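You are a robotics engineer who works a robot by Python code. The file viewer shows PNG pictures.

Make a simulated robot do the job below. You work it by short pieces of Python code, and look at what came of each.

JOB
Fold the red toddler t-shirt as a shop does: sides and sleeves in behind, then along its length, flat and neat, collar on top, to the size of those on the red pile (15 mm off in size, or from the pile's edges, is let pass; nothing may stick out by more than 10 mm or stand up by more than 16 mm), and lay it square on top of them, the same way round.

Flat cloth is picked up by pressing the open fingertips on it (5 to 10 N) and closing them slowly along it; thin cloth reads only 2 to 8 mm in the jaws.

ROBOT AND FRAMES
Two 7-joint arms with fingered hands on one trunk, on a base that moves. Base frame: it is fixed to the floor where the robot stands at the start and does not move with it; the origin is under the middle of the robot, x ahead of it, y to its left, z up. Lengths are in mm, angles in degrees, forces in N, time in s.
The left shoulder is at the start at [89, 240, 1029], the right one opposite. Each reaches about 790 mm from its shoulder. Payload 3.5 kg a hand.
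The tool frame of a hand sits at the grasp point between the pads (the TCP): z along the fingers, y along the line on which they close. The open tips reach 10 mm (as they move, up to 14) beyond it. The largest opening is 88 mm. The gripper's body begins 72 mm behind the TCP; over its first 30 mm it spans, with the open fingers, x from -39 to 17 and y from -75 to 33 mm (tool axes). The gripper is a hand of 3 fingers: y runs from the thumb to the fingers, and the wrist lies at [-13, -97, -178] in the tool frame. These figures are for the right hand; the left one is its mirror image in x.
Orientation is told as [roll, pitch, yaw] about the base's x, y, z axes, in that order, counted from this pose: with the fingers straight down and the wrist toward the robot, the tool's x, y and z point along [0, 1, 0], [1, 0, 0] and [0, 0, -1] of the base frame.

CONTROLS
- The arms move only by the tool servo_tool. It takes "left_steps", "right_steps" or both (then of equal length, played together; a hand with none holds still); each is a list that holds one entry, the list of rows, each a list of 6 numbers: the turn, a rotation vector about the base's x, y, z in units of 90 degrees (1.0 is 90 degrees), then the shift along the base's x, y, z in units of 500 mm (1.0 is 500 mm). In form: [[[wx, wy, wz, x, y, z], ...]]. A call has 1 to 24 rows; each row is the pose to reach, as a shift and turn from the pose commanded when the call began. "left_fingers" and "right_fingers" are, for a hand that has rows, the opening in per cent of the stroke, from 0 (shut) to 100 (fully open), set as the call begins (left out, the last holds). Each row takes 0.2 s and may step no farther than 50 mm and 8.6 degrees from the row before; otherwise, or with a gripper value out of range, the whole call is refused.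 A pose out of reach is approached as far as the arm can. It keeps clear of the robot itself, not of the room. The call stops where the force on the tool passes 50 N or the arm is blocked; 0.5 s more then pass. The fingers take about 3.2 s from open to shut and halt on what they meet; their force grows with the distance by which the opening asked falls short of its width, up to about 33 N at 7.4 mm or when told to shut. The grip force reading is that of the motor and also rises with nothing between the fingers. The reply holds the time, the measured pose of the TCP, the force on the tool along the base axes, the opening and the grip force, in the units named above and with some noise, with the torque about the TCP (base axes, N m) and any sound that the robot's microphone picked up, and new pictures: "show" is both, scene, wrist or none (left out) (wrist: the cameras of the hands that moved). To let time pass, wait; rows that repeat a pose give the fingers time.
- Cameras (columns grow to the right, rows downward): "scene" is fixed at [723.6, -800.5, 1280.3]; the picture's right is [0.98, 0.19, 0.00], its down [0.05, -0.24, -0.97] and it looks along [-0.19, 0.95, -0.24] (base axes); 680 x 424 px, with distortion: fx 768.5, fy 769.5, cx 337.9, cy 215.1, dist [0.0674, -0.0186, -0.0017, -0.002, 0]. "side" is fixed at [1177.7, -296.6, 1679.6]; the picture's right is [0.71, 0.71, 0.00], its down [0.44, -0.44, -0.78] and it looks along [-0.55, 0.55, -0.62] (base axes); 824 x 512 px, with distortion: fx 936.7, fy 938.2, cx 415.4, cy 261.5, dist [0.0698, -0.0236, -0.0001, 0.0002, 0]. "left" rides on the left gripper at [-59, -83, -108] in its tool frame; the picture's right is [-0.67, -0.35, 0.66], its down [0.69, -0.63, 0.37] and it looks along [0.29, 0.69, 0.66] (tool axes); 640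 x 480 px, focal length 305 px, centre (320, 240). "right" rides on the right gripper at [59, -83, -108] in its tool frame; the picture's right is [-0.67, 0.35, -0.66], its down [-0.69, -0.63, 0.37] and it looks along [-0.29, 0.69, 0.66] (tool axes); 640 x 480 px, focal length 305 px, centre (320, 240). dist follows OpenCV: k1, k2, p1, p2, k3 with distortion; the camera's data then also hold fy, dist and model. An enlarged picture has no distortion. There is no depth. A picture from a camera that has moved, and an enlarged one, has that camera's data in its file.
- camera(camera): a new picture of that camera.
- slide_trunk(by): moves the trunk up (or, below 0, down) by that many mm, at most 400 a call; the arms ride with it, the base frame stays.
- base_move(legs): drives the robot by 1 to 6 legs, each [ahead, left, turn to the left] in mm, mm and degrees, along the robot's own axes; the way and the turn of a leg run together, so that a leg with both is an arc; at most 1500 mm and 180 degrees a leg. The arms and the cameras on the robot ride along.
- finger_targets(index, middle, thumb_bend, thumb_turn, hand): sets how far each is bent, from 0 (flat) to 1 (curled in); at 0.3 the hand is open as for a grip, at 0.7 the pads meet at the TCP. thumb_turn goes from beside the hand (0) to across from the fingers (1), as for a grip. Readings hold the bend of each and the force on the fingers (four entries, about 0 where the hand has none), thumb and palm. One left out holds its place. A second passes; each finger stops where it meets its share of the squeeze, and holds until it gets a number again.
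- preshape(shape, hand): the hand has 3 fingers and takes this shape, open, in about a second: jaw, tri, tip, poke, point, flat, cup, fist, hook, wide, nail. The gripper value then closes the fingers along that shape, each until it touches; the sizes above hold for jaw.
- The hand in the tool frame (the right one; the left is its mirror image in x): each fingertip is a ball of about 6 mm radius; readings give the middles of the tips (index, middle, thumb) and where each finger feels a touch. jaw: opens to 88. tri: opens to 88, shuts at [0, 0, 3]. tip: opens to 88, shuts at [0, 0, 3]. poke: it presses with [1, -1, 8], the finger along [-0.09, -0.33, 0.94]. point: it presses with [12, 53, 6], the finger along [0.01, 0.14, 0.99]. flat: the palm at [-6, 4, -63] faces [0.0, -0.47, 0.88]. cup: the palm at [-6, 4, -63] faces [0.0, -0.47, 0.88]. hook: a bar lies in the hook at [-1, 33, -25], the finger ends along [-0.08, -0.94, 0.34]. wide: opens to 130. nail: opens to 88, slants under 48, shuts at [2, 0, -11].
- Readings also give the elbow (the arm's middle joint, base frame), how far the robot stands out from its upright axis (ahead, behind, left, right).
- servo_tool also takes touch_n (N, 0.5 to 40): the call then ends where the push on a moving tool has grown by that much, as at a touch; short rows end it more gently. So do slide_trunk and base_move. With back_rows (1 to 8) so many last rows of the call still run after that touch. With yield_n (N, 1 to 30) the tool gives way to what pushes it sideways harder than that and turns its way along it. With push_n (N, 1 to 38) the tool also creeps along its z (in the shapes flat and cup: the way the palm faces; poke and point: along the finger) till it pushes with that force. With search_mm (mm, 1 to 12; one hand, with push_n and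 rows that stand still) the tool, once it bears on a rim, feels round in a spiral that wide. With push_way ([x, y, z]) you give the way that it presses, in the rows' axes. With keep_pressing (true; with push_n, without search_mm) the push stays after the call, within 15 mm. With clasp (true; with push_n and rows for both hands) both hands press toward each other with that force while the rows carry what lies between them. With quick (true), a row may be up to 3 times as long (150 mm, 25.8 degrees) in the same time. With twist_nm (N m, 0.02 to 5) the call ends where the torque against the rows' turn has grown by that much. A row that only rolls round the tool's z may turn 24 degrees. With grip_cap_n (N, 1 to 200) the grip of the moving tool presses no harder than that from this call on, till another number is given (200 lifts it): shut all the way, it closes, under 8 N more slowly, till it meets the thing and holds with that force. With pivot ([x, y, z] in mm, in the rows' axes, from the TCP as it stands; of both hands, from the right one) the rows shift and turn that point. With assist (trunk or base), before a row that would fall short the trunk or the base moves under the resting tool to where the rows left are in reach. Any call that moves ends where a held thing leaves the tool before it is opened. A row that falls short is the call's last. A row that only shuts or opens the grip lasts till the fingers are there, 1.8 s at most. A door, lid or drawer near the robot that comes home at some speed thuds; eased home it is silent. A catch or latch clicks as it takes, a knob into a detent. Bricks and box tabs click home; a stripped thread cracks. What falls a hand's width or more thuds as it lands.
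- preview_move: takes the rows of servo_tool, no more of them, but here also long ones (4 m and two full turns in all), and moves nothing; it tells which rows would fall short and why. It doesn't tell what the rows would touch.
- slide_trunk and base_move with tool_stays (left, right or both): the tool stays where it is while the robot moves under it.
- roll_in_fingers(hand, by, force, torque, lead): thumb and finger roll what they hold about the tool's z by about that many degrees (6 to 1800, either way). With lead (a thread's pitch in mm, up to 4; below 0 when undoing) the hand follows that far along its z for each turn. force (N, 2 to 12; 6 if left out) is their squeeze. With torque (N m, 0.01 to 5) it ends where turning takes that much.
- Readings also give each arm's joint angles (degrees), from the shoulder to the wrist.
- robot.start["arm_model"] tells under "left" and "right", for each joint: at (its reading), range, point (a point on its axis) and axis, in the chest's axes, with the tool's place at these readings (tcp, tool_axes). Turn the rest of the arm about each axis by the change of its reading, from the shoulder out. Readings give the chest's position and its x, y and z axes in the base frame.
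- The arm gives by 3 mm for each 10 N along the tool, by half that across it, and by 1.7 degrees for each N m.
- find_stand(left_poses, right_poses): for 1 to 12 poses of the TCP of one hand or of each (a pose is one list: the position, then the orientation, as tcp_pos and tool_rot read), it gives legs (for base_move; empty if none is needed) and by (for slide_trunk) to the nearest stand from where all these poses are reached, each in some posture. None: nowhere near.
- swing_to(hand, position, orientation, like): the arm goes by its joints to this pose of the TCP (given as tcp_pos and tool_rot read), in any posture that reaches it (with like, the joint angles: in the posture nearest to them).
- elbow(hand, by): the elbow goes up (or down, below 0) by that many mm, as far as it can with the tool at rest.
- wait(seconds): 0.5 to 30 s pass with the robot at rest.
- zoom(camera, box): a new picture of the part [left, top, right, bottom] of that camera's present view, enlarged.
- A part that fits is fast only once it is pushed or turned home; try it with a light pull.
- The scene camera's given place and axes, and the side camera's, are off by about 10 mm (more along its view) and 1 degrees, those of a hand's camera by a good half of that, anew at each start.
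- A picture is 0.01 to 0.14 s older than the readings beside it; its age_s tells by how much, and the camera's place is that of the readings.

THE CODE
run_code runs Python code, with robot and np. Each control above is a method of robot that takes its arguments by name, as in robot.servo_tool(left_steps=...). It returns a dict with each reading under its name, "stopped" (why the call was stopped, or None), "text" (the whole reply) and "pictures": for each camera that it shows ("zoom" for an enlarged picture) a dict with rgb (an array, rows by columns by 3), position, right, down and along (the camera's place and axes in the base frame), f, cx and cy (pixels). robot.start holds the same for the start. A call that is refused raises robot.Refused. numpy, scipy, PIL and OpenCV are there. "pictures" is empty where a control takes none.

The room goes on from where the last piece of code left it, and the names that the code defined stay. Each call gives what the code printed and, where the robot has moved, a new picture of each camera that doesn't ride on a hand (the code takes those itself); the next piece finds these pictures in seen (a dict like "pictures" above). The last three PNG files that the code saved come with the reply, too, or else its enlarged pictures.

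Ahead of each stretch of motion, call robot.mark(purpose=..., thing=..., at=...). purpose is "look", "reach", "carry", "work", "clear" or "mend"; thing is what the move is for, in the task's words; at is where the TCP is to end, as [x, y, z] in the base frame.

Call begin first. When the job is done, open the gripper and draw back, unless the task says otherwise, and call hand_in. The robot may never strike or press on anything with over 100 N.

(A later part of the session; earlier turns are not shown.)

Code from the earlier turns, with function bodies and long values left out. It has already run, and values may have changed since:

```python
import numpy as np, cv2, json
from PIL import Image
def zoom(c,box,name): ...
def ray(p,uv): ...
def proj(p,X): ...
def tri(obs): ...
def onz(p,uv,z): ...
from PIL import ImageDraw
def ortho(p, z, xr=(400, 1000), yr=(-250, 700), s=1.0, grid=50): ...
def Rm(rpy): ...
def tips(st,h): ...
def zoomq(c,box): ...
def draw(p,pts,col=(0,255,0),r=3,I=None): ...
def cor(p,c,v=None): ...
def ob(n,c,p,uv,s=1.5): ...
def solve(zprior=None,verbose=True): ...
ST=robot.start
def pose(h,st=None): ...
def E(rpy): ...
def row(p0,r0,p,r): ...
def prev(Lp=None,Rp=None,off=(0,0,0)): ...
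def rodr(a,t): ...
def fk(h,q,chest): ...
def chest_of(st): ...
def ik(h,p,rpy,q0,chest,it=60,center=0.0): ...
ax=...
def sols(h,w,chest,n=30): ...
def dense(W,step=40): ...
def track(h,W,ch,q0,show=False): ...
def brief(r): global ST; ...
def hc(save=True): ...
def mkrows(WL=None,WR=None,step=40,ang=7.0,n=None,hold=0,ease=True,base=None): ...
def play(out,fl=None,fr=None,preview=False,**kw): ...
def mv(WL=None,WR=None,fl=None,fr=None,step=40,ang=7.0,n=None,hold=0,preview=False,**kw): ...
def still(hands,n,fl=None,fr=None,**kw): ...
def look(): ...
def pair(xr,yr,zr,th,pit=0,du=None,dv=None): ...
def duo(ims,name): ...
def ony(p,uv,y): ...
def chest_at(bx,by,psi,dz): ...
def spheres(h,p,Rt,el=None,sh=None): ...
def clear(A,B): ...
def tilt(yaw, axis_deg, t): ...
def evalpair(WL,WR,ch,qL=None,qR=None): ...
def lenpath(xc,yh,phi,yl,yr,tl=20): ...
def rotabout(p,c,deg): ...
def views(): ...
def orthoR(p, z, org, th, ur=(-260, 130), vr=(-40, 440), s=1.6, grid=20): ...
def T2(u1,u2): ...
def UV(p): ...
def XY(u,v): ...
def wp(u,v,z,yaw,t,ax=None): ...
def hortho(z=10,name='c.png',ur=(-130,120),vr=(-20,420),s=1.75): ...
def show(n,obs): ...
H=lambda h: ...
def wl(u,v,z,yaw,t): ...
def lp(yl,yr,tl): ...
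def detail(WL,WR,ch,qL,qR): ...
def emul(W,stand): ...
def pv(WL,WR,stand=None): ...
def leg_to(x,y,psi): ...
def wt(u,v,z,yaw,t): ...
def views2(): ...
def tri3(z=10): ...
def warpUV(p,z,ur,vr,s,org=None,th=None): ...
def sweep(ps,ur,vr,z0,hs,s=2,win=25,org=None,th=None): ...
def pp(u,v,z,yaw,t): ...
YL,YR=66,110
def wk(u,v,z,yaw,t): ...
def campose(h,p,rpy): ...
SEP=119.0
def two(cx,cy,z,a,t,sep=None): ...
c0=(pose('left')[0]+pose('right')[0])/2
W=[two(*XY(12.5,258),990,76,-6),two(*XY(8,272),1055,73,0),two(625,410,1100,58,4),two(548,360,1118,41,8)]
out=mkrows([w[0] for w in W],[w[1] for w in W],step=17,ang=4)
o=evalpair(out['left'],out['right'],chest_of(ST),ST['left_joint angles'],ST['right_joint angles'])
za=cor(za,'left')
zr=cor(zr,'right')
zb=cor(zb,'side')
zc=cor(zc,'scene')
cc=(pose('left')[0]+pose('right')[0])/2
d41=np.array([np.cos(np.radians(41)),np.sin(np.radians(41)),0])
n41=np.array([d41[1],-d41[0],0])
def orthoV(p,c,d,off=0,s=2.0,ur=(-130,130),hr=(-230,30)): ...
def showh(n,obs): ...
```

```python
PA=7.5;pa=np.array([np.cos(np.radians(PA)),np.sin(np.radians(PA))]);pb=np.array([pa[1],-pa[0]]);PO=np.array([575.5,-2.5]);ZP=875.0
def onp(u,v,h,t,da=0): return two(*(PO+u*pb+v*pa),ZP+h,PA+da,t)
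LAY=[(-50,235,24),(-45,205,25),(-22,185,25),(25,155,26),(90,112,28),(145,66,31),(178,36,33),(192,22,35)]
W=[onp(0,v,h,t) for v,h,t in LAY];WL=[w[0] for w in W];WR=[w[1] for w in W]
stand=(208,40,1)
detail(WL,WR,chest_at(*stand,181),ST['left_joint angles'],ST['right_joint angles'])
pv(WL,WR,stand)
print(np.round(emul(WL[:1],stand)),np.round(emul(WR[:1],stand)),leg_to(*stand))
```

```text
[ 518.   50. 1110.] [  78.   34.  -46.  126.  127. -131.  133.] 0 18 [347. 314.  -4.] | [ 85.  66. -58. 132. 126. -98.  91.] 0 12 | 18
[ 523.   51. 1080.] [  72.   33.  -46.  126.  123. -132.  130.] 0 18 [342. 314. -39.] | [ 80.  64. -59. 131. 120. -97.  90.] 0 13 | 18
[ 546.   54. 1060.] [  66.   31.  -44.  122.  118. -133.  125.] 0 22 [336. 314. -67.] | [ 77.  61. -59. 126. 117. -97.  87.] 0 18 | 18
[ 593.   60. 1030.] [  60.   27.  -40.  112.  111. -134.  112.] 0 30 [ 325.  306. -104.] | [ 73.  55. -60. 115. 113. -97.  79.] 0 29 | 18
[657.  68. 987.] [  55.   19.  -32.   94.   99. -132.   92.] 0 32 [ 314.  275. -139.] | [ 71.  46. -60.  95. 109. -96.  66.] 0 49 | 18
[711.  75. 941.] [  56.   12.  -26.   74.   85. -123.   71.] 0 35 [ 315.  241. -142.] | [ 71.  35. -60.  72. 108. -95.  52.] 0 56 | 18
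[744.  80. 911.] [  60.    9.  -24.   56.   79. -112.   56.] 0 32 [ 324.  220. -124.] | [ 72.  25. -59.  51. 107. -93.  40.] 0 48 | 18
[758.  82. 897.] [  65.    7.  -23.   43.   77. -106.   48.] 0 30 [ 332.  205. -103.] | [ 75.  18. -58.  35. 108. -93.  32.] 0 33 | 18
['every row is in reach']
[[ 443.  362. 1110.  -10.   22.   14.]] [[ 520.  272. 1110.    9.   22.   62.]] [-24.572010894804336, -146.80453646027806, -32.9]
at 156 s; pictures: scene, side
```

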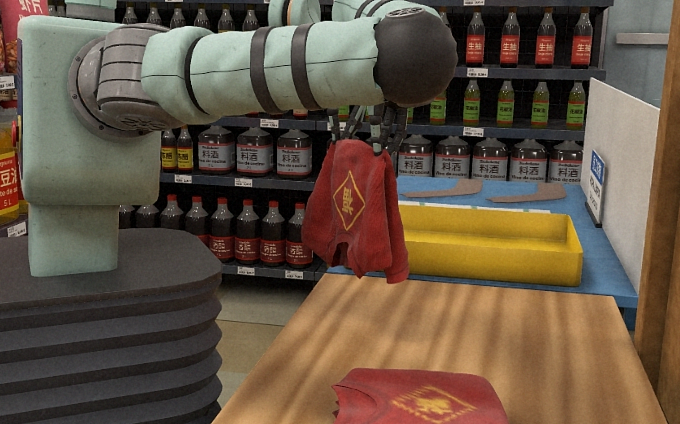

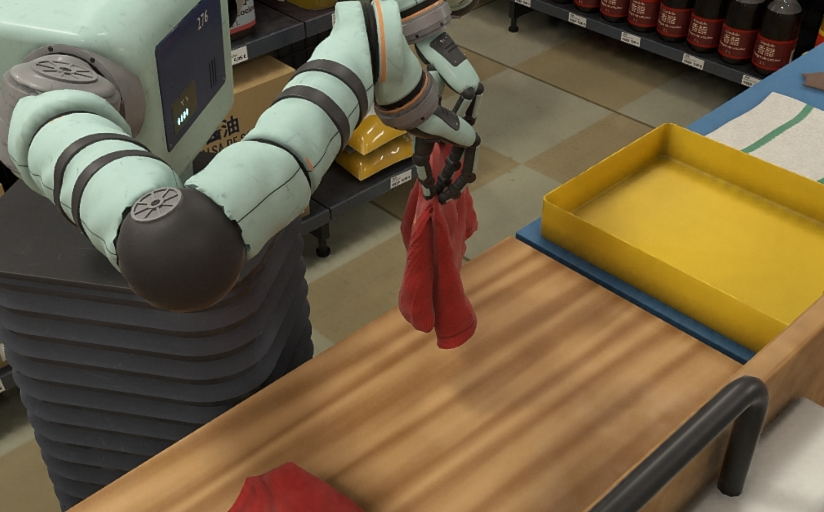

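```python
import inspect, time
print(np.round(WL,1)); print(np.round(WR,1)); print(stand)
print(np.round(emul(WL[:1],stand),1), np.round(emul(WR[:1],stand),1), leg_to(208,40,1))
print(ST['text'])
Q=look()
```

```text
[[ 518.2   50.  1110.   -10.3   21.8  -18.5]
 [ 523.1   50.6 1080.   -10.7   22.7  -18.7]
 [ 545.9   53.6 1060.   -10.7   22.7  -18.7]
 [ 592.5   59.8 1030.   -11.2   23.6  -18.9]
 [ 657.    68.2  987.   -12.2   25.4  -19.3]
 [ 711.5   75.4  941.   -13.7   28.1  -19.9]
 [ 744.2   79.7  911.   -14.8   29.8  -20.5]
 [ 758.1   81.6  897.   -15.9   31.6  -21. ]]
[[ 533.7  -68.  1110.     8.7   22.5   29.2]
 [ 538.7  -67.4 1080.     9.1   23.4   29.4]
 [ 561.5  -64.4 1060.     9.1   23.4   29.4]
 [ 608.1  -58.2 1030.     9.5   24.3   29.5]
 [ 672.5  -49.7  987.    10.3   26.2   29.9]
 [ 727.   -42.6  941.    11.6   28.9   30.5]
 [ 759.7  -38.3  911.    12.5   30.8   31. ]
 [ 773.6  -36.4  897.    13.5   32.6   31.5]]
(208, 40, 1)
[[ 442.7  362.2 1110.   -10.3   21.8   14.4]] [[ 519.8  271.6 1110.     8.7   22.5   62.1]] [-24.572010894804336, -146.80453646027806, -32.9]
t: 147.7
left_tcp_pos: [509.5, 405.8, 1118.2]
left_tool_rot: [-3.3, 7.2, 16.8]
left_contact_force: [2.6, -2.2, 1.2]
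left_ft_torque: [0.31, 0.34, 0.11]
left_width: 0.0
left_gripper_force: 15.2
left_shape: jaw
left_bend: [0.7, 0.71, 0.7, 1.0]
left_finger forces: [0.0, 0.0, 0.0, 0.0, 0.0, 0.0]
left_fingertips: [[-6.0, 2.4, 3.2], [11.5, -1.2, 3.8], [0.1, -7.6, 3.7]]
left_joint angles: [77.7, 31.9, -45.2, 120.4, 112.2, -135.5, 124.3]
left_elbow: [301.0, 630.0, 1182.0]
right_tcp_pos: [587.6, 315.0, 1118.2]
right_tool_rot: [2.8, 7.2, 61.6]
right_contact_force: [-0.6, 0.7, 0.4]
right_ft_torque: [-0.03, 0.12, 0.13]
right_width: 0.0
right_gripper_force: 15.2
right_shape: jaw
right_bend: [0.7, 0.71, 0.7, 1.0]
right_finger forces: [0.0, 0.1, 0.0, 0.0, 0.0, 0.1]
right_fingertips: [[6.5, 3.4, 5.2], [-9.9, 3.5, 4.1], [-0.3, -9.9, 2.9]]
right_joint angles: [81.4, 66.6, -55.0, 127.5, 108.1, -93.2, 81.7]
right_elbow: [655.0, -31.0, 1261.0]
left joints allow a turn about the tool's z of: [120.0, -80.0]
right joints allow a turn about the tool's z of: [90.0, -90.0]
trunk travel left (down, up): [-292.0, 163.0]
robot x, y, heading: [187.7, 185.4, 33.9]
stands out: [460.0, 250.0, 370.0, 510.0]
chest position: [180.5, 183.7, 1216.0]
chest axes: [[0.8279, 0.5559, -0.0747], [-0.5574, 0.8302, 0.0007], [0.0624, 0.0411, 0.9972]]
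at 160 s; pictures: tips.png, hands.png
```

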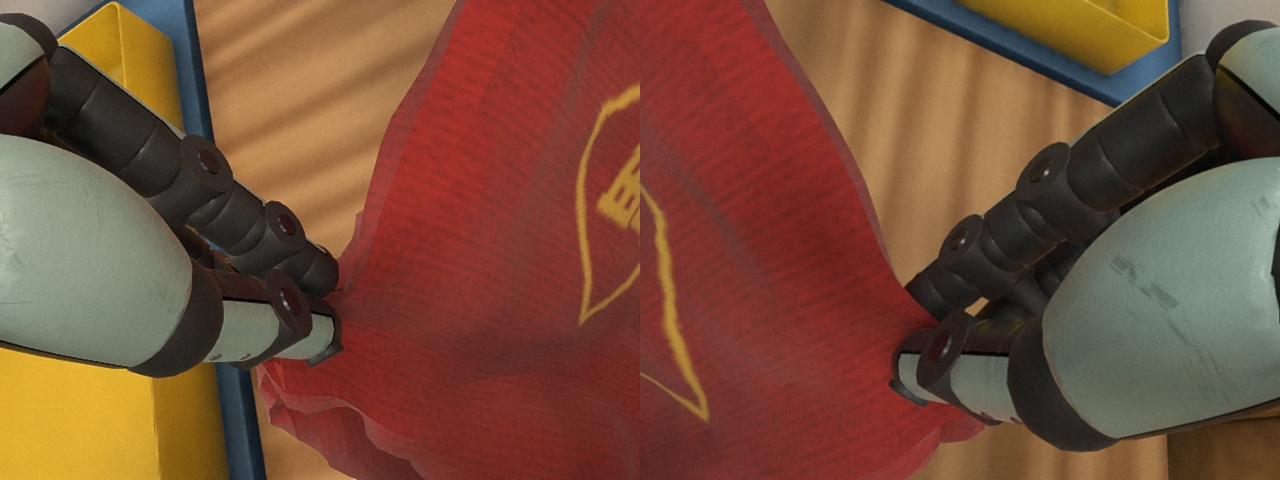

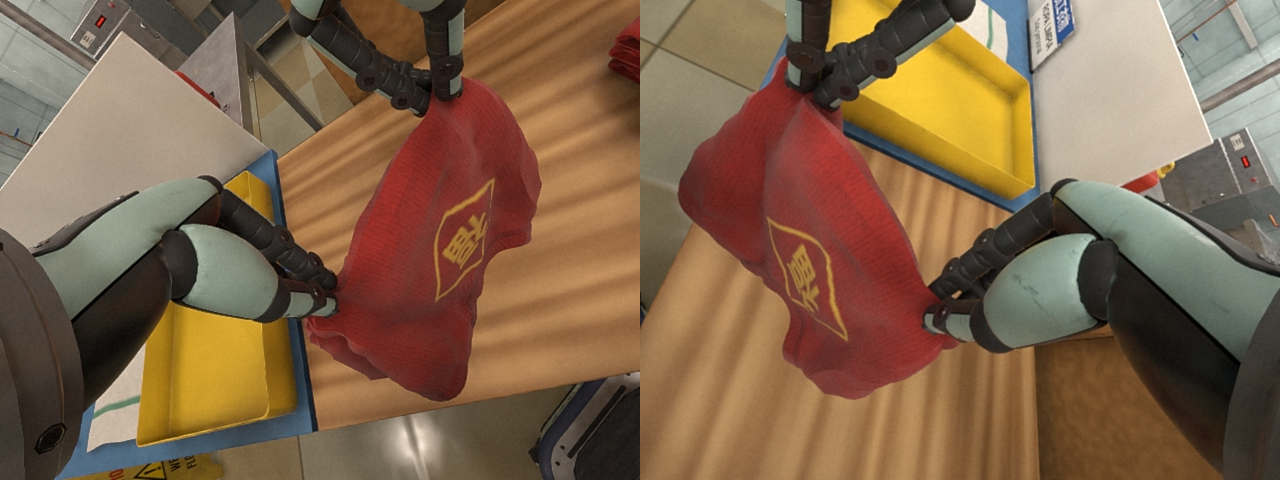

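```python
from PIL import Image
a=robot.camera(camera='scene')['pictures']['scene']; b=robot.camera(camera='side')['pictures']['side']
Image.fromarray(a['rgb']).save('a.png'); Image.fromarray(b['rgb']).save('b.png')
```

```text
at 161 s; pictures: a.png, b.png
```

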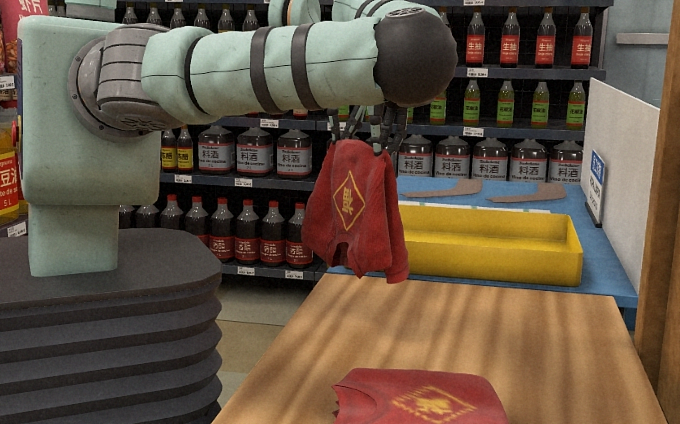

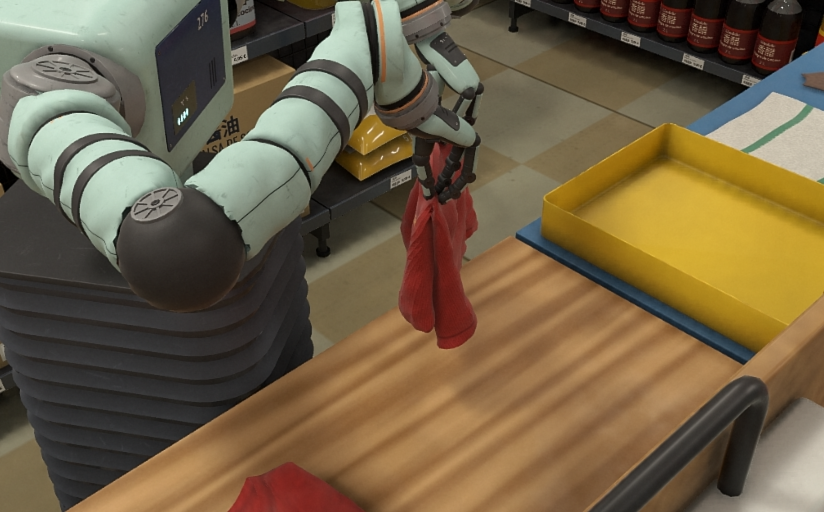

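```python
robot.mark(purpose='carry', thing='folded red toddler t-shirt', at=[526,-9,1110])
r=mv(emul(WL[:1],stand),emul(WR[:1],stand),step=30,ang=5)
brief(r)
if r['stopped'] is None:
    r=robot.base_move(legs=[leg_to(208,40,1)])
    brief(r)
    print(r['text'])
Q=look()
```

```text
t 162.3 stopped: None
left [441.8, 361.8, 1110.2] [-10.1, 21.7, 14.5] F [2.1, -0.8, 0.0] w 0.0 g 15.1 ff [0.0, 0.0, 0.0, 0.0, 0.0, 0.1] q [  80.   35.  -47.  126.  127. -129.  133.]
right [518.4, 271.6, 1110.2] [8.3, 22.5, 61.9] F [0.8, -0.7, 0.7] w 0.0 g 14.4 ff [0.0, 0.0, 0.0, 0.0, 0.1, 0.0] q [ 87.  68. -60. 133. 126. -96.  91.]
  > left joints allow a turn about the tool's z of: [110.0, -70.0]
  > right joints allow a turn about the tool's z of: [90.0, -80.0]
t 162.3 stopped: None
left [441.8, 361.8, 1110.2] [-10.1, 21.7, 14.5] F [2.1, -0.8, 0.0] w 0.0 g 15.1 ff [0.0, 0.0, 0.0, 0.0, 0.0, 0.1] q [  80.   35.  -47.  126.  127. -129.  133.]
right [518.4, 271.6, 1110.2] [8.3, 22.5, 61.9] F [0.8, -0.7, 0.7] w 0.0 g 14.4 ff [0.0, 0.0, 0.0, 0.0, 0.1, 0.0] q [ 87.  68. -60. 133. 126. -96.  91.]
  > left joints allow a turn about the tool's z of: [110.0, -70.0]
  > right joints allow a turn about the tool's z of: [90.0, -80.0]
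t 164.5 stopped: None
left [516.6, 46.6, 1110.0] [-10.2, 21.8, -18.9] F [1.7, -2.2, 0.9] w 0.0 g 15.1 ff [0.1, 0.0, 0.0, 0.0, 0.0, 0.1] q [  80.   35.  -47.  126.  127. -129.  133.]
right [531.0, -71.1, 1109.9] [8.3, 22.6, 28.5] F [1.5, -0.2, 0.0] w 0.0 g 15.2 ff [0.0, 0.0, 0.1, 0.1, 0.0, 0.0] q [ 87.  68. -60. 133. 126. -96.  91.]
t: 164.5
left_tcp_pos: [516.6, 46.6, 1110.0]
left_tool_rot: [-10.2, 21.8, -18.9]
left_contact_force: [1.7, -2.2, 0.9]
left_ft_torque: [0.29, 0.23, 0.13]
left_width: 0.0
left_gripper_force: 15.1
left_shape: jaw
left_bend: [0.7, 0.71, 0.7, 1.0]
left_finger forces: [0.1, 0.0, 0.0, 0.0, 0.0, 0.1]
left_fingertips: [[-6.0, 2.4, 3.2], [11.5, -1.2, 3.8], [0.1, -7.6, 3.7]]
left_joint angles: [79.5, 34.6, -47.0, 126.2, 127.2, -129.1, 133.2]
left_elbow: [544.0, 356.0, 1195.0]
right_tcp_pos: [531.0, -71.1, 1109.9]
right_tool_rot: [8.3, 22.6, 28.5]
right_contact_force: [1.5, -0.2, 0.0]
right_ft_torque: [0.1, 0.26, 0.17]
right_width: 0.0
right_gripper_force: 15.2
right_shape: jaw
right_bend: [0.7, 0.71, 0.7, 1.0]
right_finger forces: [0.0, 0.0, 0.1, 0.1, 0.0, 0.0]
right_fingertips: [[3.5, 2.0, 2.5], [-9.9, 3.5, 4.1], [-1.7, -9.9, 3.5]]
right_joint angles: [86.7, 67.8, -59.7, 132.8, 125.8, -96.4, 90.9]
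right_elbow: [476.0, -399.0, 1282.0]
trunk travel left (down, up): [-292.0, 163.0]
robot x, y, heading: [204.6, 42.8, 0.6]
stands out: [410.0, 250.0, 380.0, 500.0]
chest position: [199.6, 41.9, 1216.0]
chest axes: [[0.9972, 0.0085, -0.0748], [-0.0086, 1.0, -0.0013], [0.0748, 0.002, 0.9972]]
at 165 s; pictures: scene, side, tips.png, hands.png
```

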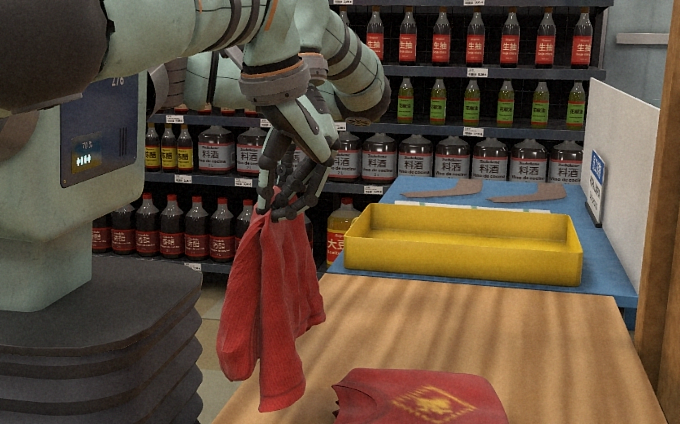

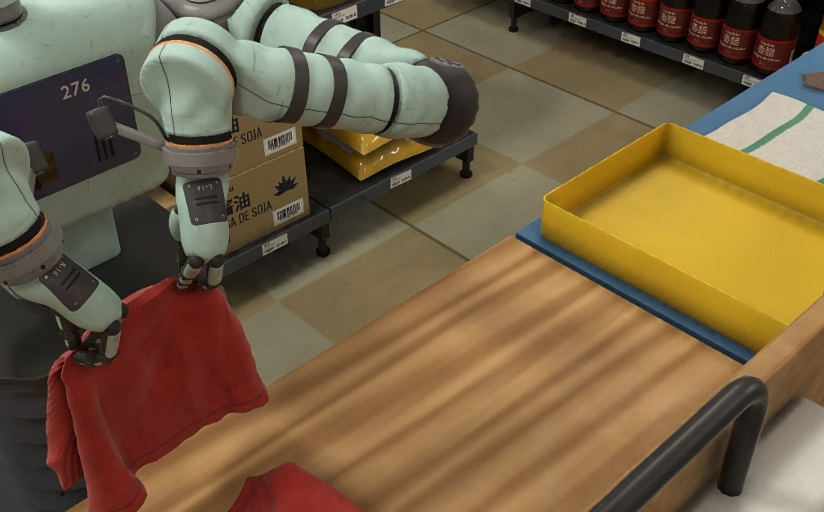

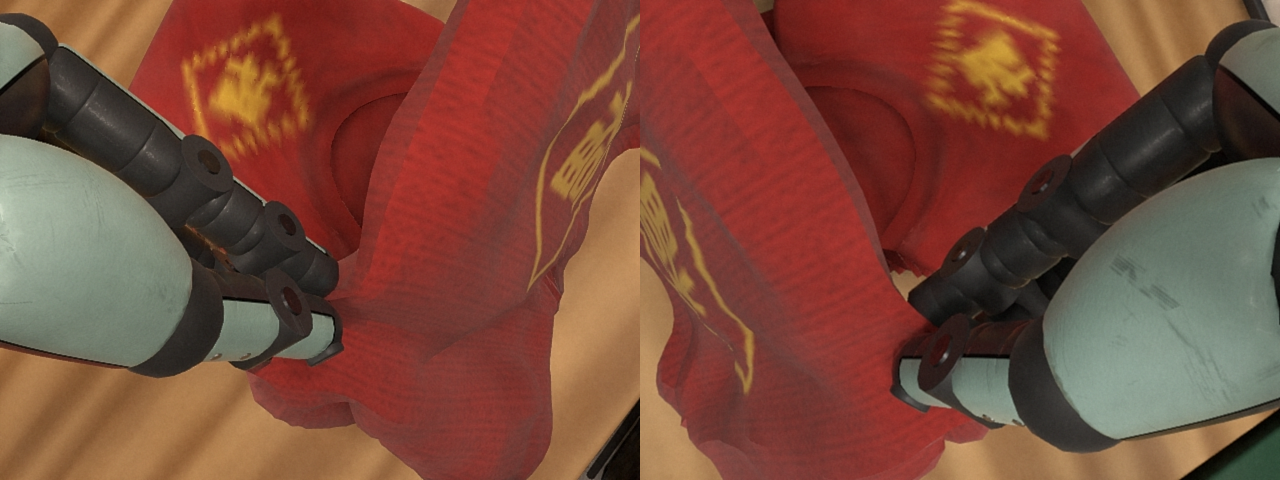

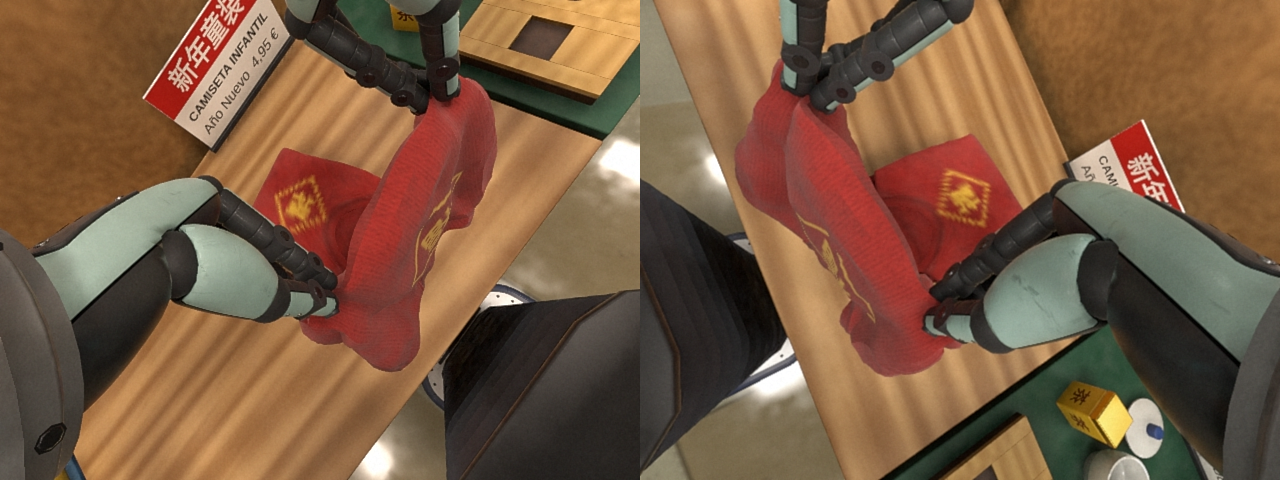

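```python
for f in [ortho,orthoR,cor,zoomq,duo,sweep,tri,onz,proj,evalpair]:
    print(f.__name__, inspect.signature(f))
print(type(Q), Q.keys() if hasattr(Q,'keys') else len(Q))
pl=cor(Q['left'],'left'); pr=cor(Q['right'],'right'); ps=cor(robot.camera(camera='scene')['pictures']['scene'],'scene')
ims=[orthoR(p,ZP,PO,PA,(-130,130),(-60,250),2) for p in (pl,pr,ps)]
duo(ims,'o.png')
pv(WL[1:],WR[1:])
```

```text
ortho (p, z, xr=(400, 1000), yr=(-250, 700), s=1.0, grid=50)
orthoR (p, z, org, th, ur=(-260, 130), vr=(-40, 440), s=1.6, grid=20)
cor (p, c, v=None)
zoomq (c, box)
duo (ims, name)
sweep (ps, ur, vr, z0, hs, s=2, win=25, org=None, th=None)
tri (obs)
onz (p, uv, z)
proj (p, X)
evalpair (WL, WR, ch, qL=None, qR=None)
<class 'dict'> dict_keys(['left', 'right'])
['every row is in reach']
at 168 s; pictures: scene, side, o.png
```

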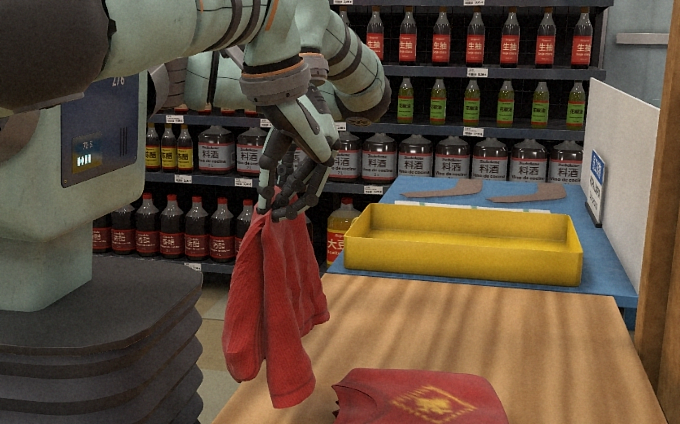

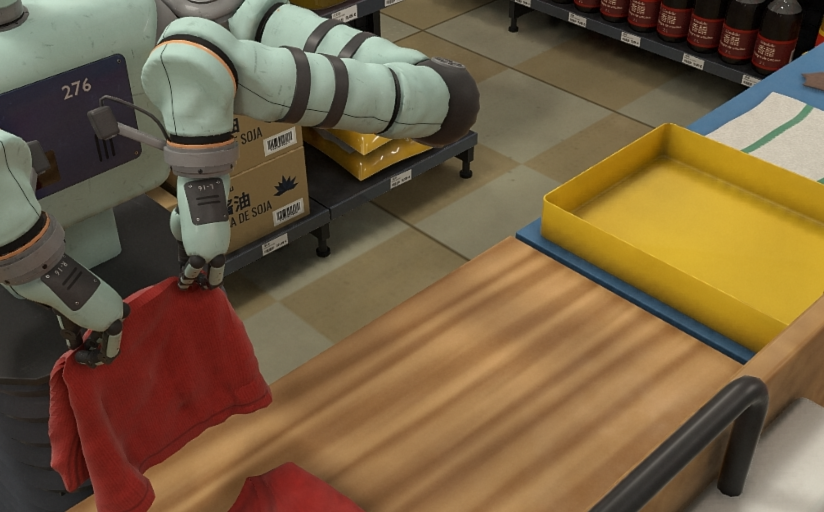

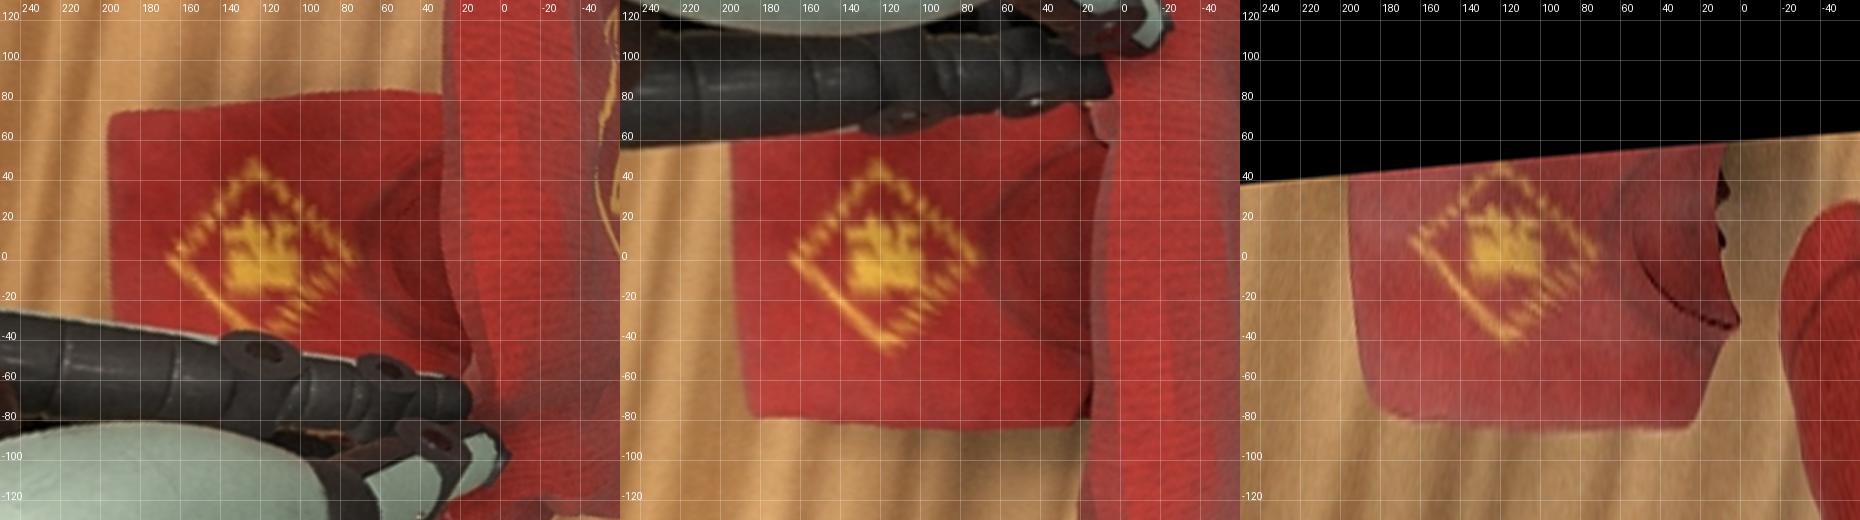

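```python
robot.mark(purpose='carry', thing='folded red toddler t-shirt', at=[766,22,897])
r=mv(WL[1:5],WR[1:5],step=18,ang=4)
brief(r)
Q=look()
```

```text
t 171.5 stopped: None
left [656.6, 65.8, 987.4] [-11.9, 25.4, -19.0] F [0.0, -1.1, 0.2] w 0.0 g 14.9 ff [0.0, 0.0, 0.1, 0.0, 0.0, 0.0] q [  57.   22.  -36.   96.  100. -128.   93.]
right [671.9, -50.8, 986.6] [10.3, 25.9, 29.9] F [0.1, 2.1, 0.2] w 0.0 g 15.1 ff [0.1, 0.0, 0.1, 0.1, 0.0, 0.0] q [ 74.  48. -65.  96. 110. -91.  65.]
  > left joints allow a turn about the tool's z of: [110.0, -80.0]
  > right joints allow a turn about the tool's z of: [70.0, -90.0]
t 171.5 stopped: None
left [656.6, 65.8, 987.4] [-11.9, 25.4, -19.0] F [0.0, -1.1, 0.2] w 0.0 g 14.9 ff [0.0, 0.0, 0.1, 0.0, 0.0, 0.0] q [  57.   22.  -36.   96.  100. -128.   93.]
right [671.9, -50.8, 986.6] [10.3, 25.9, 29.9] F [0.1, 2.1, 0.2] w 0.0 g 15.1 ff [0.1, 0.0, 0.1, 0.1, 0.0, 0.0] q [ 74.  48. -65.  96. 110. -91.  65.]
  > left joints allow a turn about the tool's z of: [110.0, -80.0]
  > right joints allow a turn about the tool's z of: [70.0, -90.0]
at 171 s; pictures: scene, side, tips.png, hands.png
```

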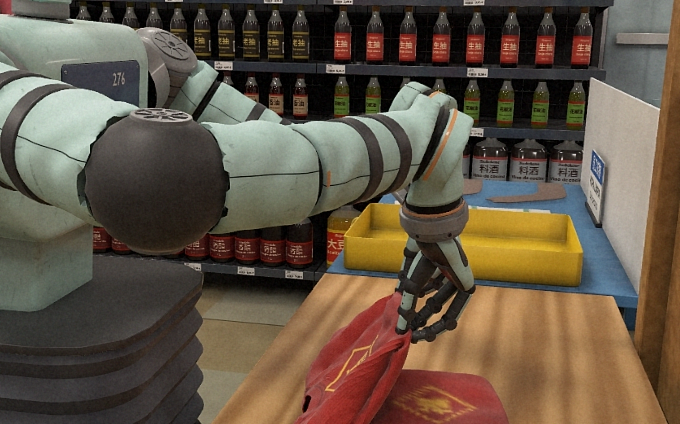

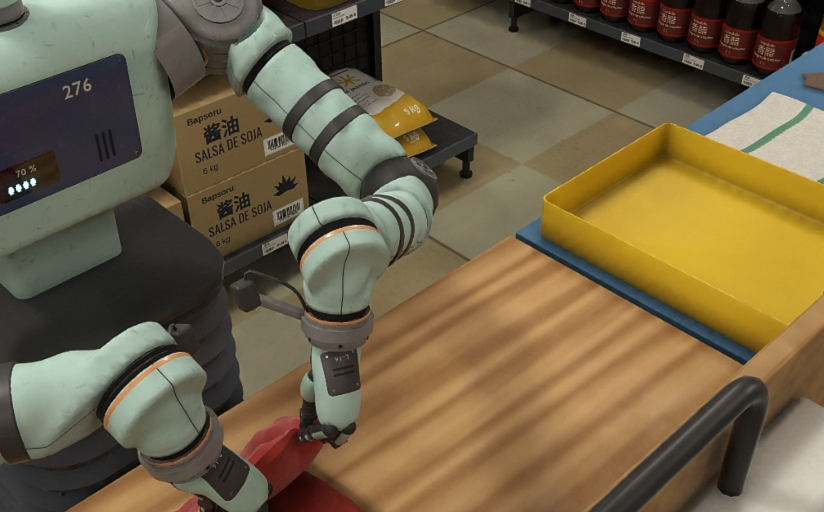

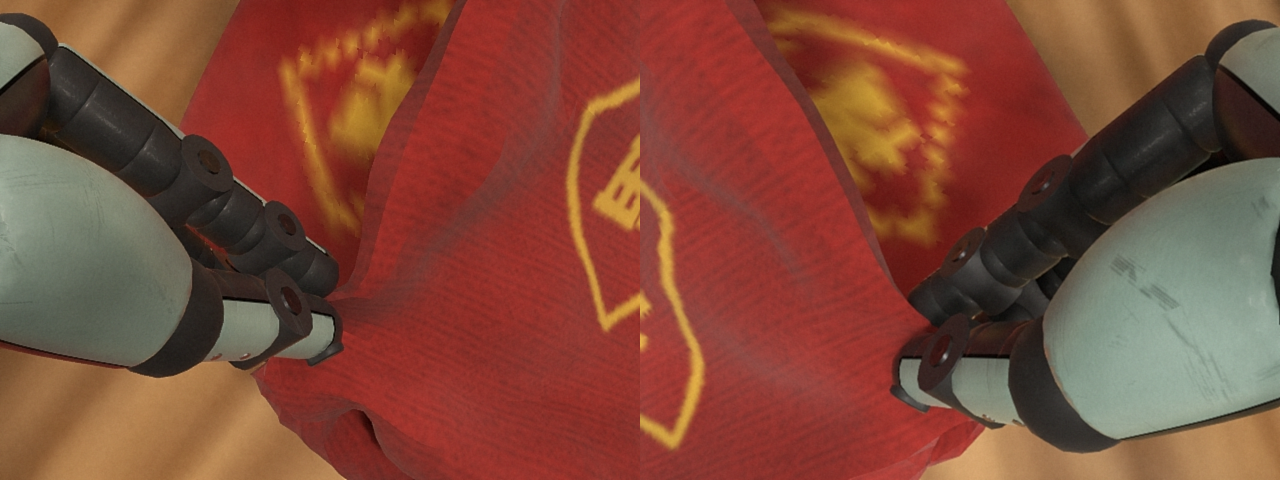

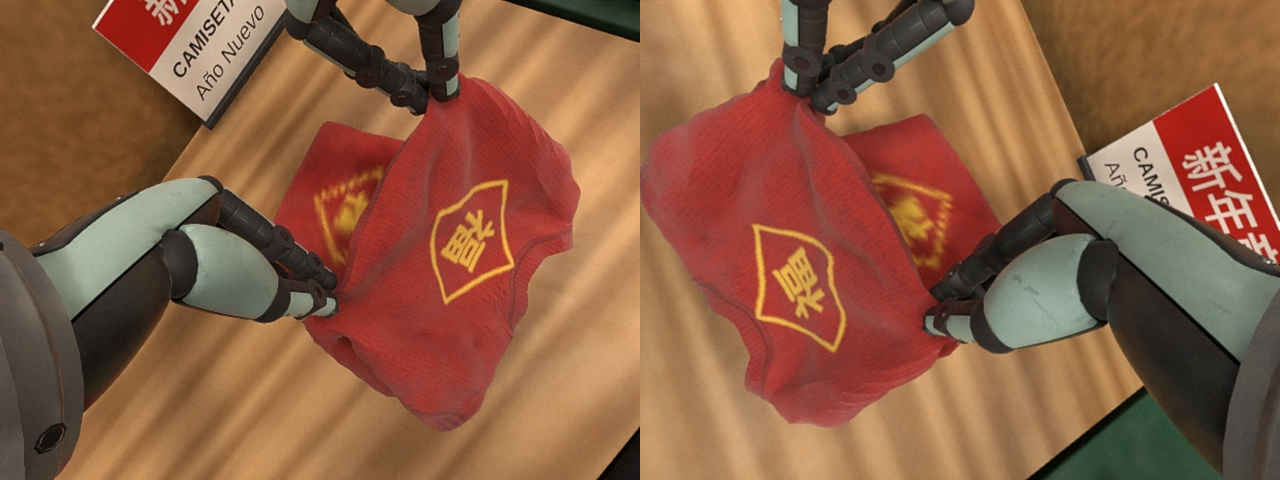

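```python
r=mv(WL[5:7],WR[5:7],step=15,ang=4)
brief(r)
Q=look()
pl=cor(Q['left'],'left'); pr=cor(Q['right'],'right'); ps=cor(robot.camera(camera='scene')['pictures']['scene'],'scene')
ims=[orthoR(p,ZP+20,PO,PA,(-130,130),(-60,250),2) for p in (pl,pr,ps)]
duo(ims,'o.png')
```

```text
t 174.1 stopped: None
left [744.2, 79.9, 910.5] [-15.0, 29.7, -20.5] F [-0.2, -2.3, 1.7] w 0.0 g 14.6 ff [0.0, 0.0, 0.0, 0.0, 0.1, 0.0] q [  61.   13.  -31.   58.   85. -109.   59.]
right [759.7, -38.4, 911.1] [12.7, 30.9, 31.0] F [0.8, 1.2, 1.2] w 0.0 g 15.5 ff [0.1, 0.0, 0.0, 0.0, 0.0, 0.0] q [ 74.  27. -64.  52. 111. -91.  40.]
  > left joints allow a turn about the tool's z of: [50.0, -60.0]
  > right joints allow a turn about the tool's z of: [70.0, -30.0]
t 174.1 stopped: None
left [744.2, 79.9, 910.5] [-15.0, 29.7, -20.5] F [-0.2, -2.3, 1.7] w 0.0 g 14.6 ff [0.0, 0.0, 0.0, 0.0, 0.1, 0.0] q [  61.   13.  -31.   58.   85. -109.   59.]
right [759.7, -38.4, 911.1] [12.7, 30.9, 31.0] F [0.8, 1.2, 1.2] w 0.0 g 15.5 ff [0.1, 0.0, 0.0, 0.0, 0.0, 0.0] q [ 74.  27. -64.  52. 111. -91.  40.]
  > left joints allow a turn about the tool's z of: [50.0, -60.0]
  > right joints allow a turn about the tool's z of: [70.0, -30.0]
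at 174 s; pictures: scene, side, tips.png, hands.png, o.png
```

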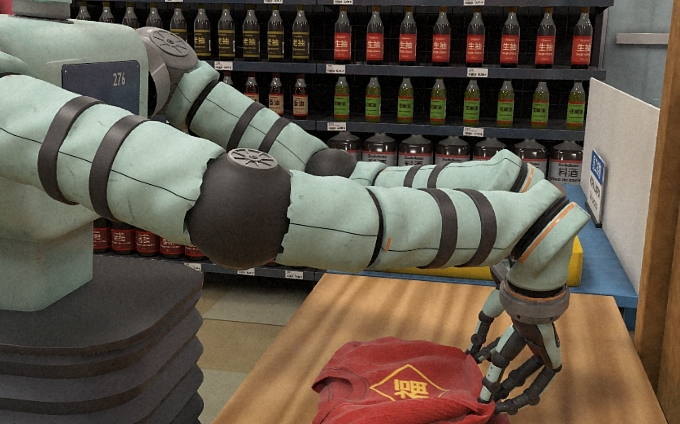

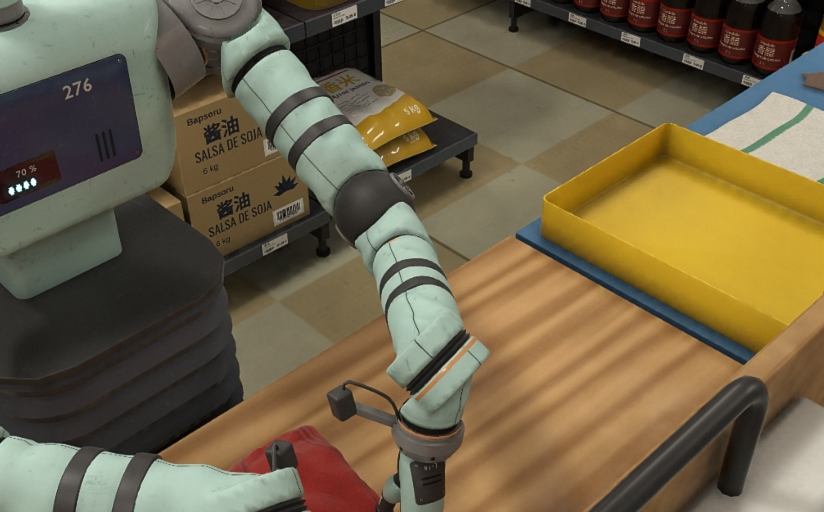

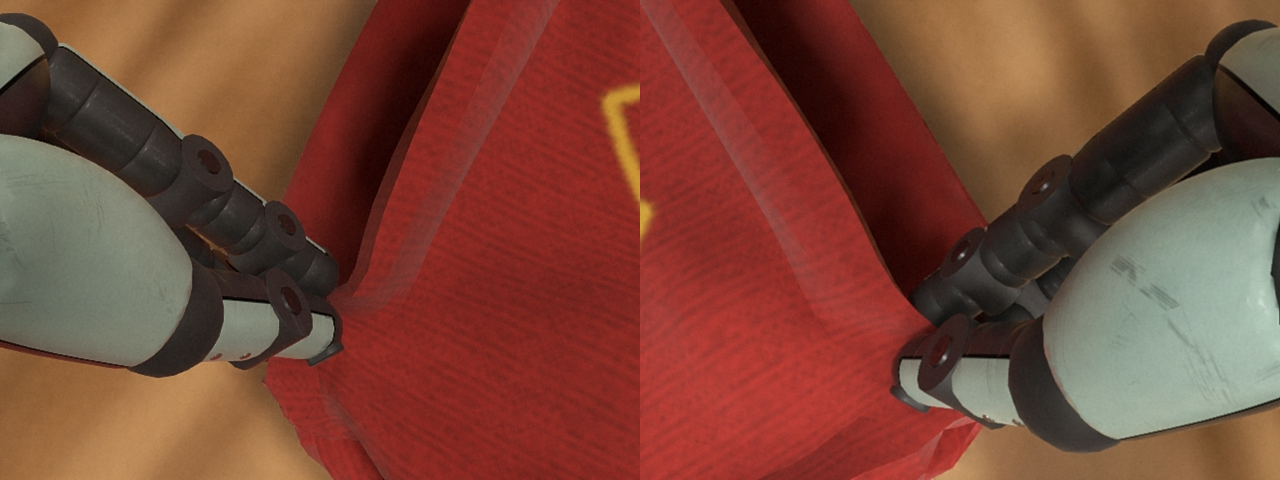

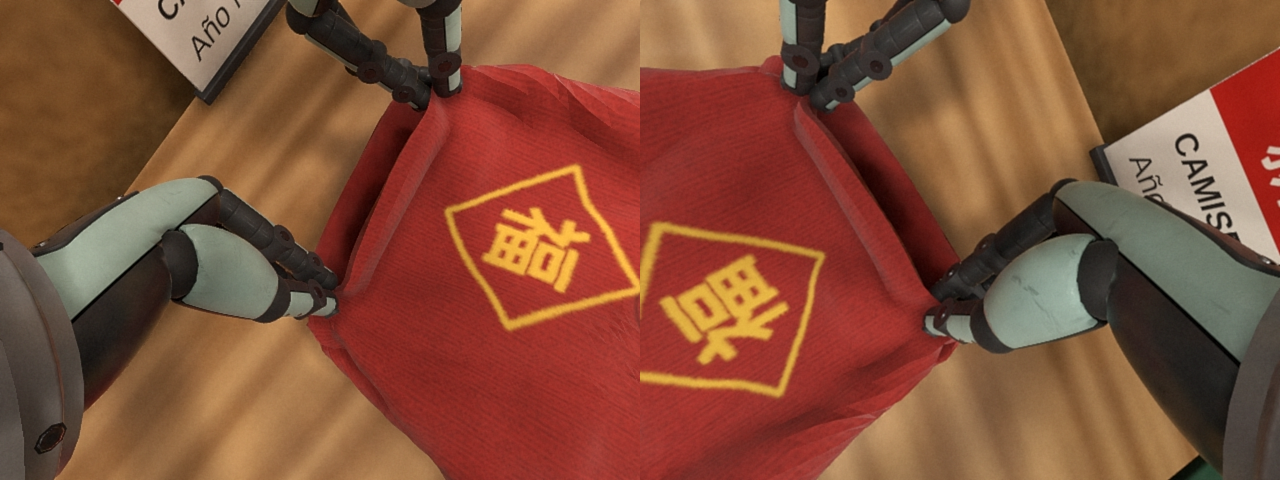

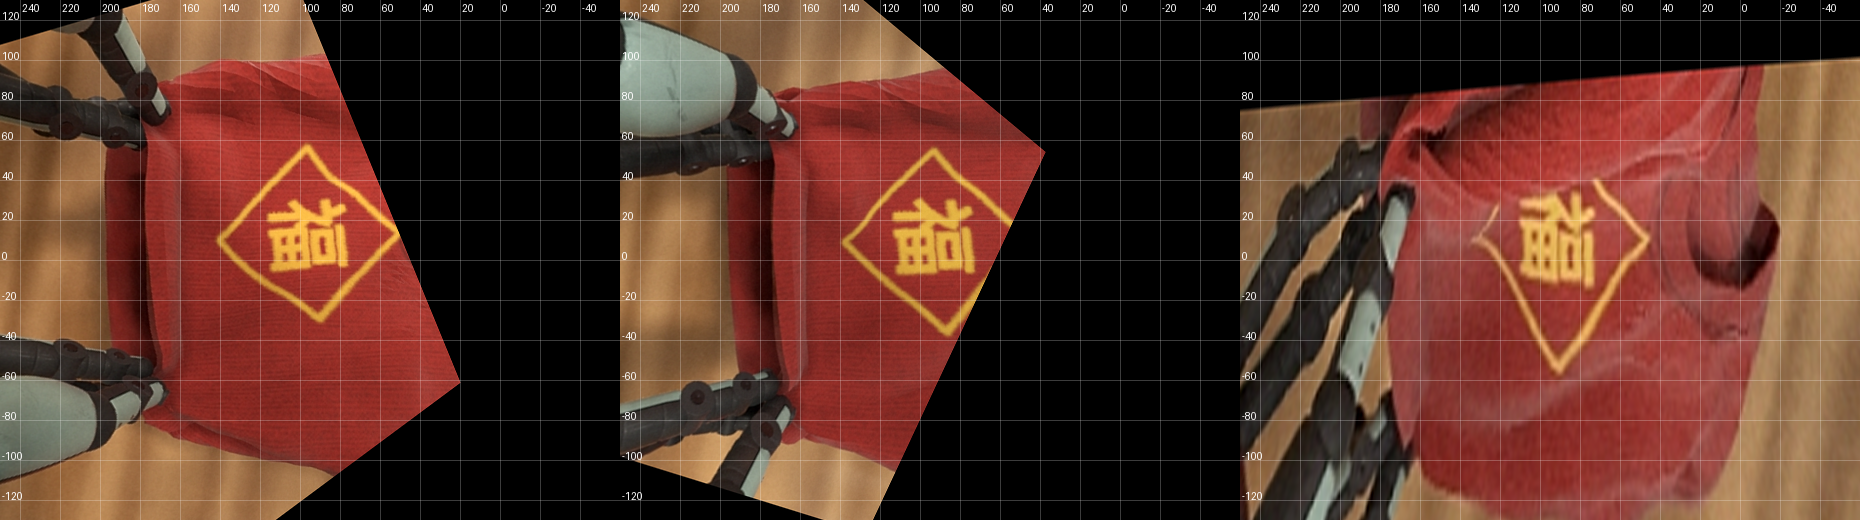

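```python
zs=zoomq('scene',[290,300,530,424]); zd=zoomq('side',[200,400,420,512])
print(type(zs), zs['rgb'].shape if isinstance(zs,dict) else None, zd['rgb'].shape)
Image.fromarray(zs['rgb']).save('a.png'); Image.fromarray(zd['rgb']).save('b.png')
```

```text
<class 'dict'> (423, 680, 3) (511, 824, 3)
at 174 s; pictures: a.png, b.png
```

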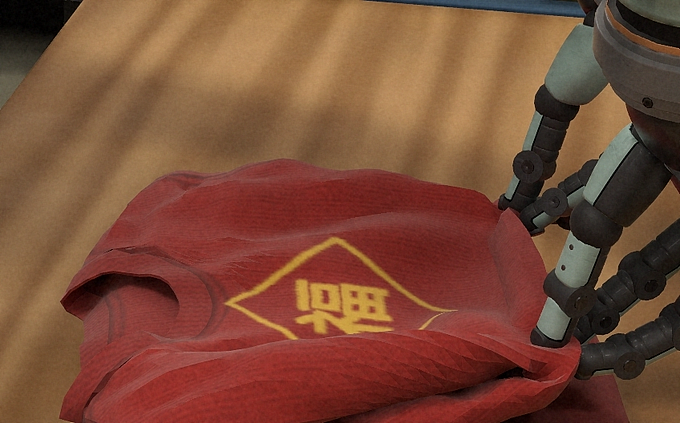

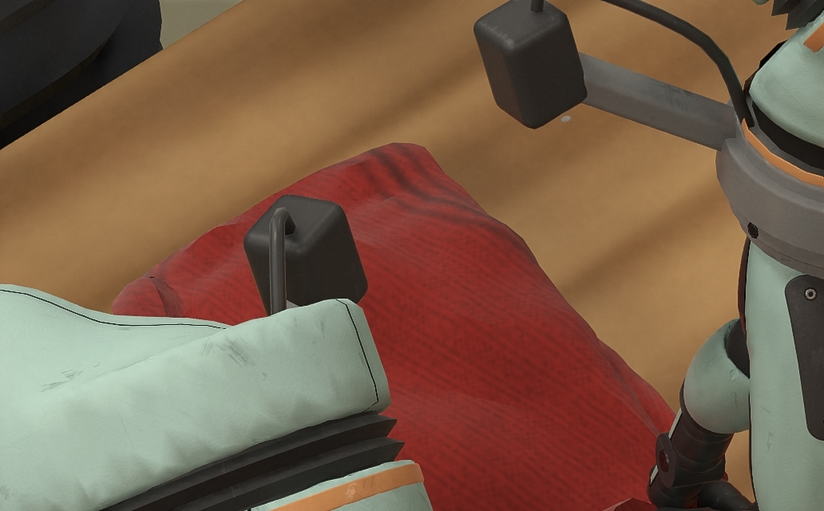

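```python
import cv2
def topile(X):
    X=np.array(X,float); d=X[:2]-np.array(PO[:2]); a=np.radians(PA)
    return np.round([d@[np.sin(a),-np.cos(a)], d@[np.cos(a),np.sin(a)], X[2]-ZP],1)
def frompile(u,v,h):
    a=np.radians(PA); return np.array([PO[0]+u*np.sin(a)+v*np.cos(a), PO[1]-u*np.cos(a)+v*np.sin(a), ZP+h])
# logo corners
L={'far':(446,210),'right':(578,166),'left':(507,330),'near':(639,288)}
R={'far':(822-640,254),'right':(656-640,224),'left':(782-640,395)}
for k in R:
    o=tri([(pl,L[k]),(pr,R[k])]); print(k,o)
print(zs.keys())
res=sweep([pl,pr],(-110,110),(60,200),ZP,np.arange(0,70,1.5),org=PO,th=PA)
print(type(res), getattr(res,'shape',None) if not isinstance(res,tuple) else [getattr(x,'shape',x) for x in res])
```

```text
far (array([715.6,   6.7, 898.5]), [1.3, 1.3])
right (array([700.9,   9.7, 987.7]), [0.9, 0.9])
left (array([ 957.7,  111.2, 1713. ]), [18.9, 18.9])
dict_keys(['position', 'right', 'down', 'along', 'f', 'cx', 'cy', 'age_s', 'rgb'])
<class 'tuple'> [(440, 280), (440, 280)]
at 174 s; pictures: none, as the robot has not moved
```

```python
R={'far':(822-640,254),'left':(656-640,224),'right':(782-640,395)}
for k in R:
    o=tri([(pl,L[k]),(pr,R[k])]); print(k,topile(o[0]),o[1])
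Hm,Sc=res
print(np.nanmin(Hm),np.nanmax(Hm),np.nanmin(Sc),np.nanmax(Sc))
import matplotlib; matplotlib.use('Agg')
import matplotlib.pyplot as plt
fig,ax=plt.subplots(1,2,figsize=(12,8))
im=ax[0].imshow(Hm,extent=(200,60,-110,110),cmap='turbo'); plt.colorbar(im,ax=ax[0]); im=ax[1].imshow(Sc,extent=(200,60,-110,110)); plt.colorbar(im,ax=ax[1])
plt.savefig('h.png',dpi=80); plt.close()
```

```text
far [  9.2 140.1  23.5] [1.3, 1.3]
left [-31.7  92.7  31.5] [1.1, 1.1]
right [55.7 96.1 23.6] [0.9, 0.9]
0.0 69.0 -2.565469163227949e-12 0.9548491820940216
Traceback (most recent call last):
  File "code88", line 6, in <module>
    import matplotlib; matplotlib.use('Agg')
    ^^^^^^^^^^^^^^^^^
ModuleNotFoundError: No module named 'matplotlib'
at 174 s; pictures: none, as the robot has not moved
```

```python
def showH(Hm,Sc,ur,vr,name,thr=0.35,hmax=70,s=2,k=2):
    img=cv2.applyColorMap(np.clip(Hm/hmax*255,0,255).astype(np.uint8),cv2.COLORMAP_TURBO)[:,:,::-1].copy()
    img[Sc<thr]=60
    img=cv2.resize(img,None,fx=k,fy=k,interpolation=cv2.INTER_NEAREST)
    for u in range(int(np.ceil(ur[0]/20)*20),ur[1],20):
        for v in range(int(np.ceil(vr[0]/20)*20),vr[1],20):
            i=int((ur[1]-u)*s); j=int((vr[1]-v)*s)
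            if 0<=i<Hm.shape[0] and 0<=j<Hm.shape[1] and Sc[i,j]>=thr:
                cv2.putText(img,'%d'%Hm[i,j],(j*k-10,i*k+4),cv2.FONT_HERSHEY_SIMPLEX,0.45,(0,0,0),1,cv2.LINE_AA)
        cv2.putText(img,'u%d'%u,(0,int((ur[1]-u)*s*k)+4),cv2.FONT_HERSHEY_SIMPLEX,0.4,(255,255,255),1,cv2.LINE_AA)
    for v in range(int(np.ceil(vr[0]/20)*20),vr[1],20):
        cv2.putText(img,'v%d'%v,(int((vr[1]-v)*s*k)-12,12),cv2.FONT_HERSHEY_SIMPLEX,0.4,(255,255,255),1,cv2.LINE_AA)
    Image.fromarray(img).save(name); return img
_=showH(Hm,Sc,(-110,110),(60,200),'h.png')
```

```text
at 174 s; pictures: h.png
```

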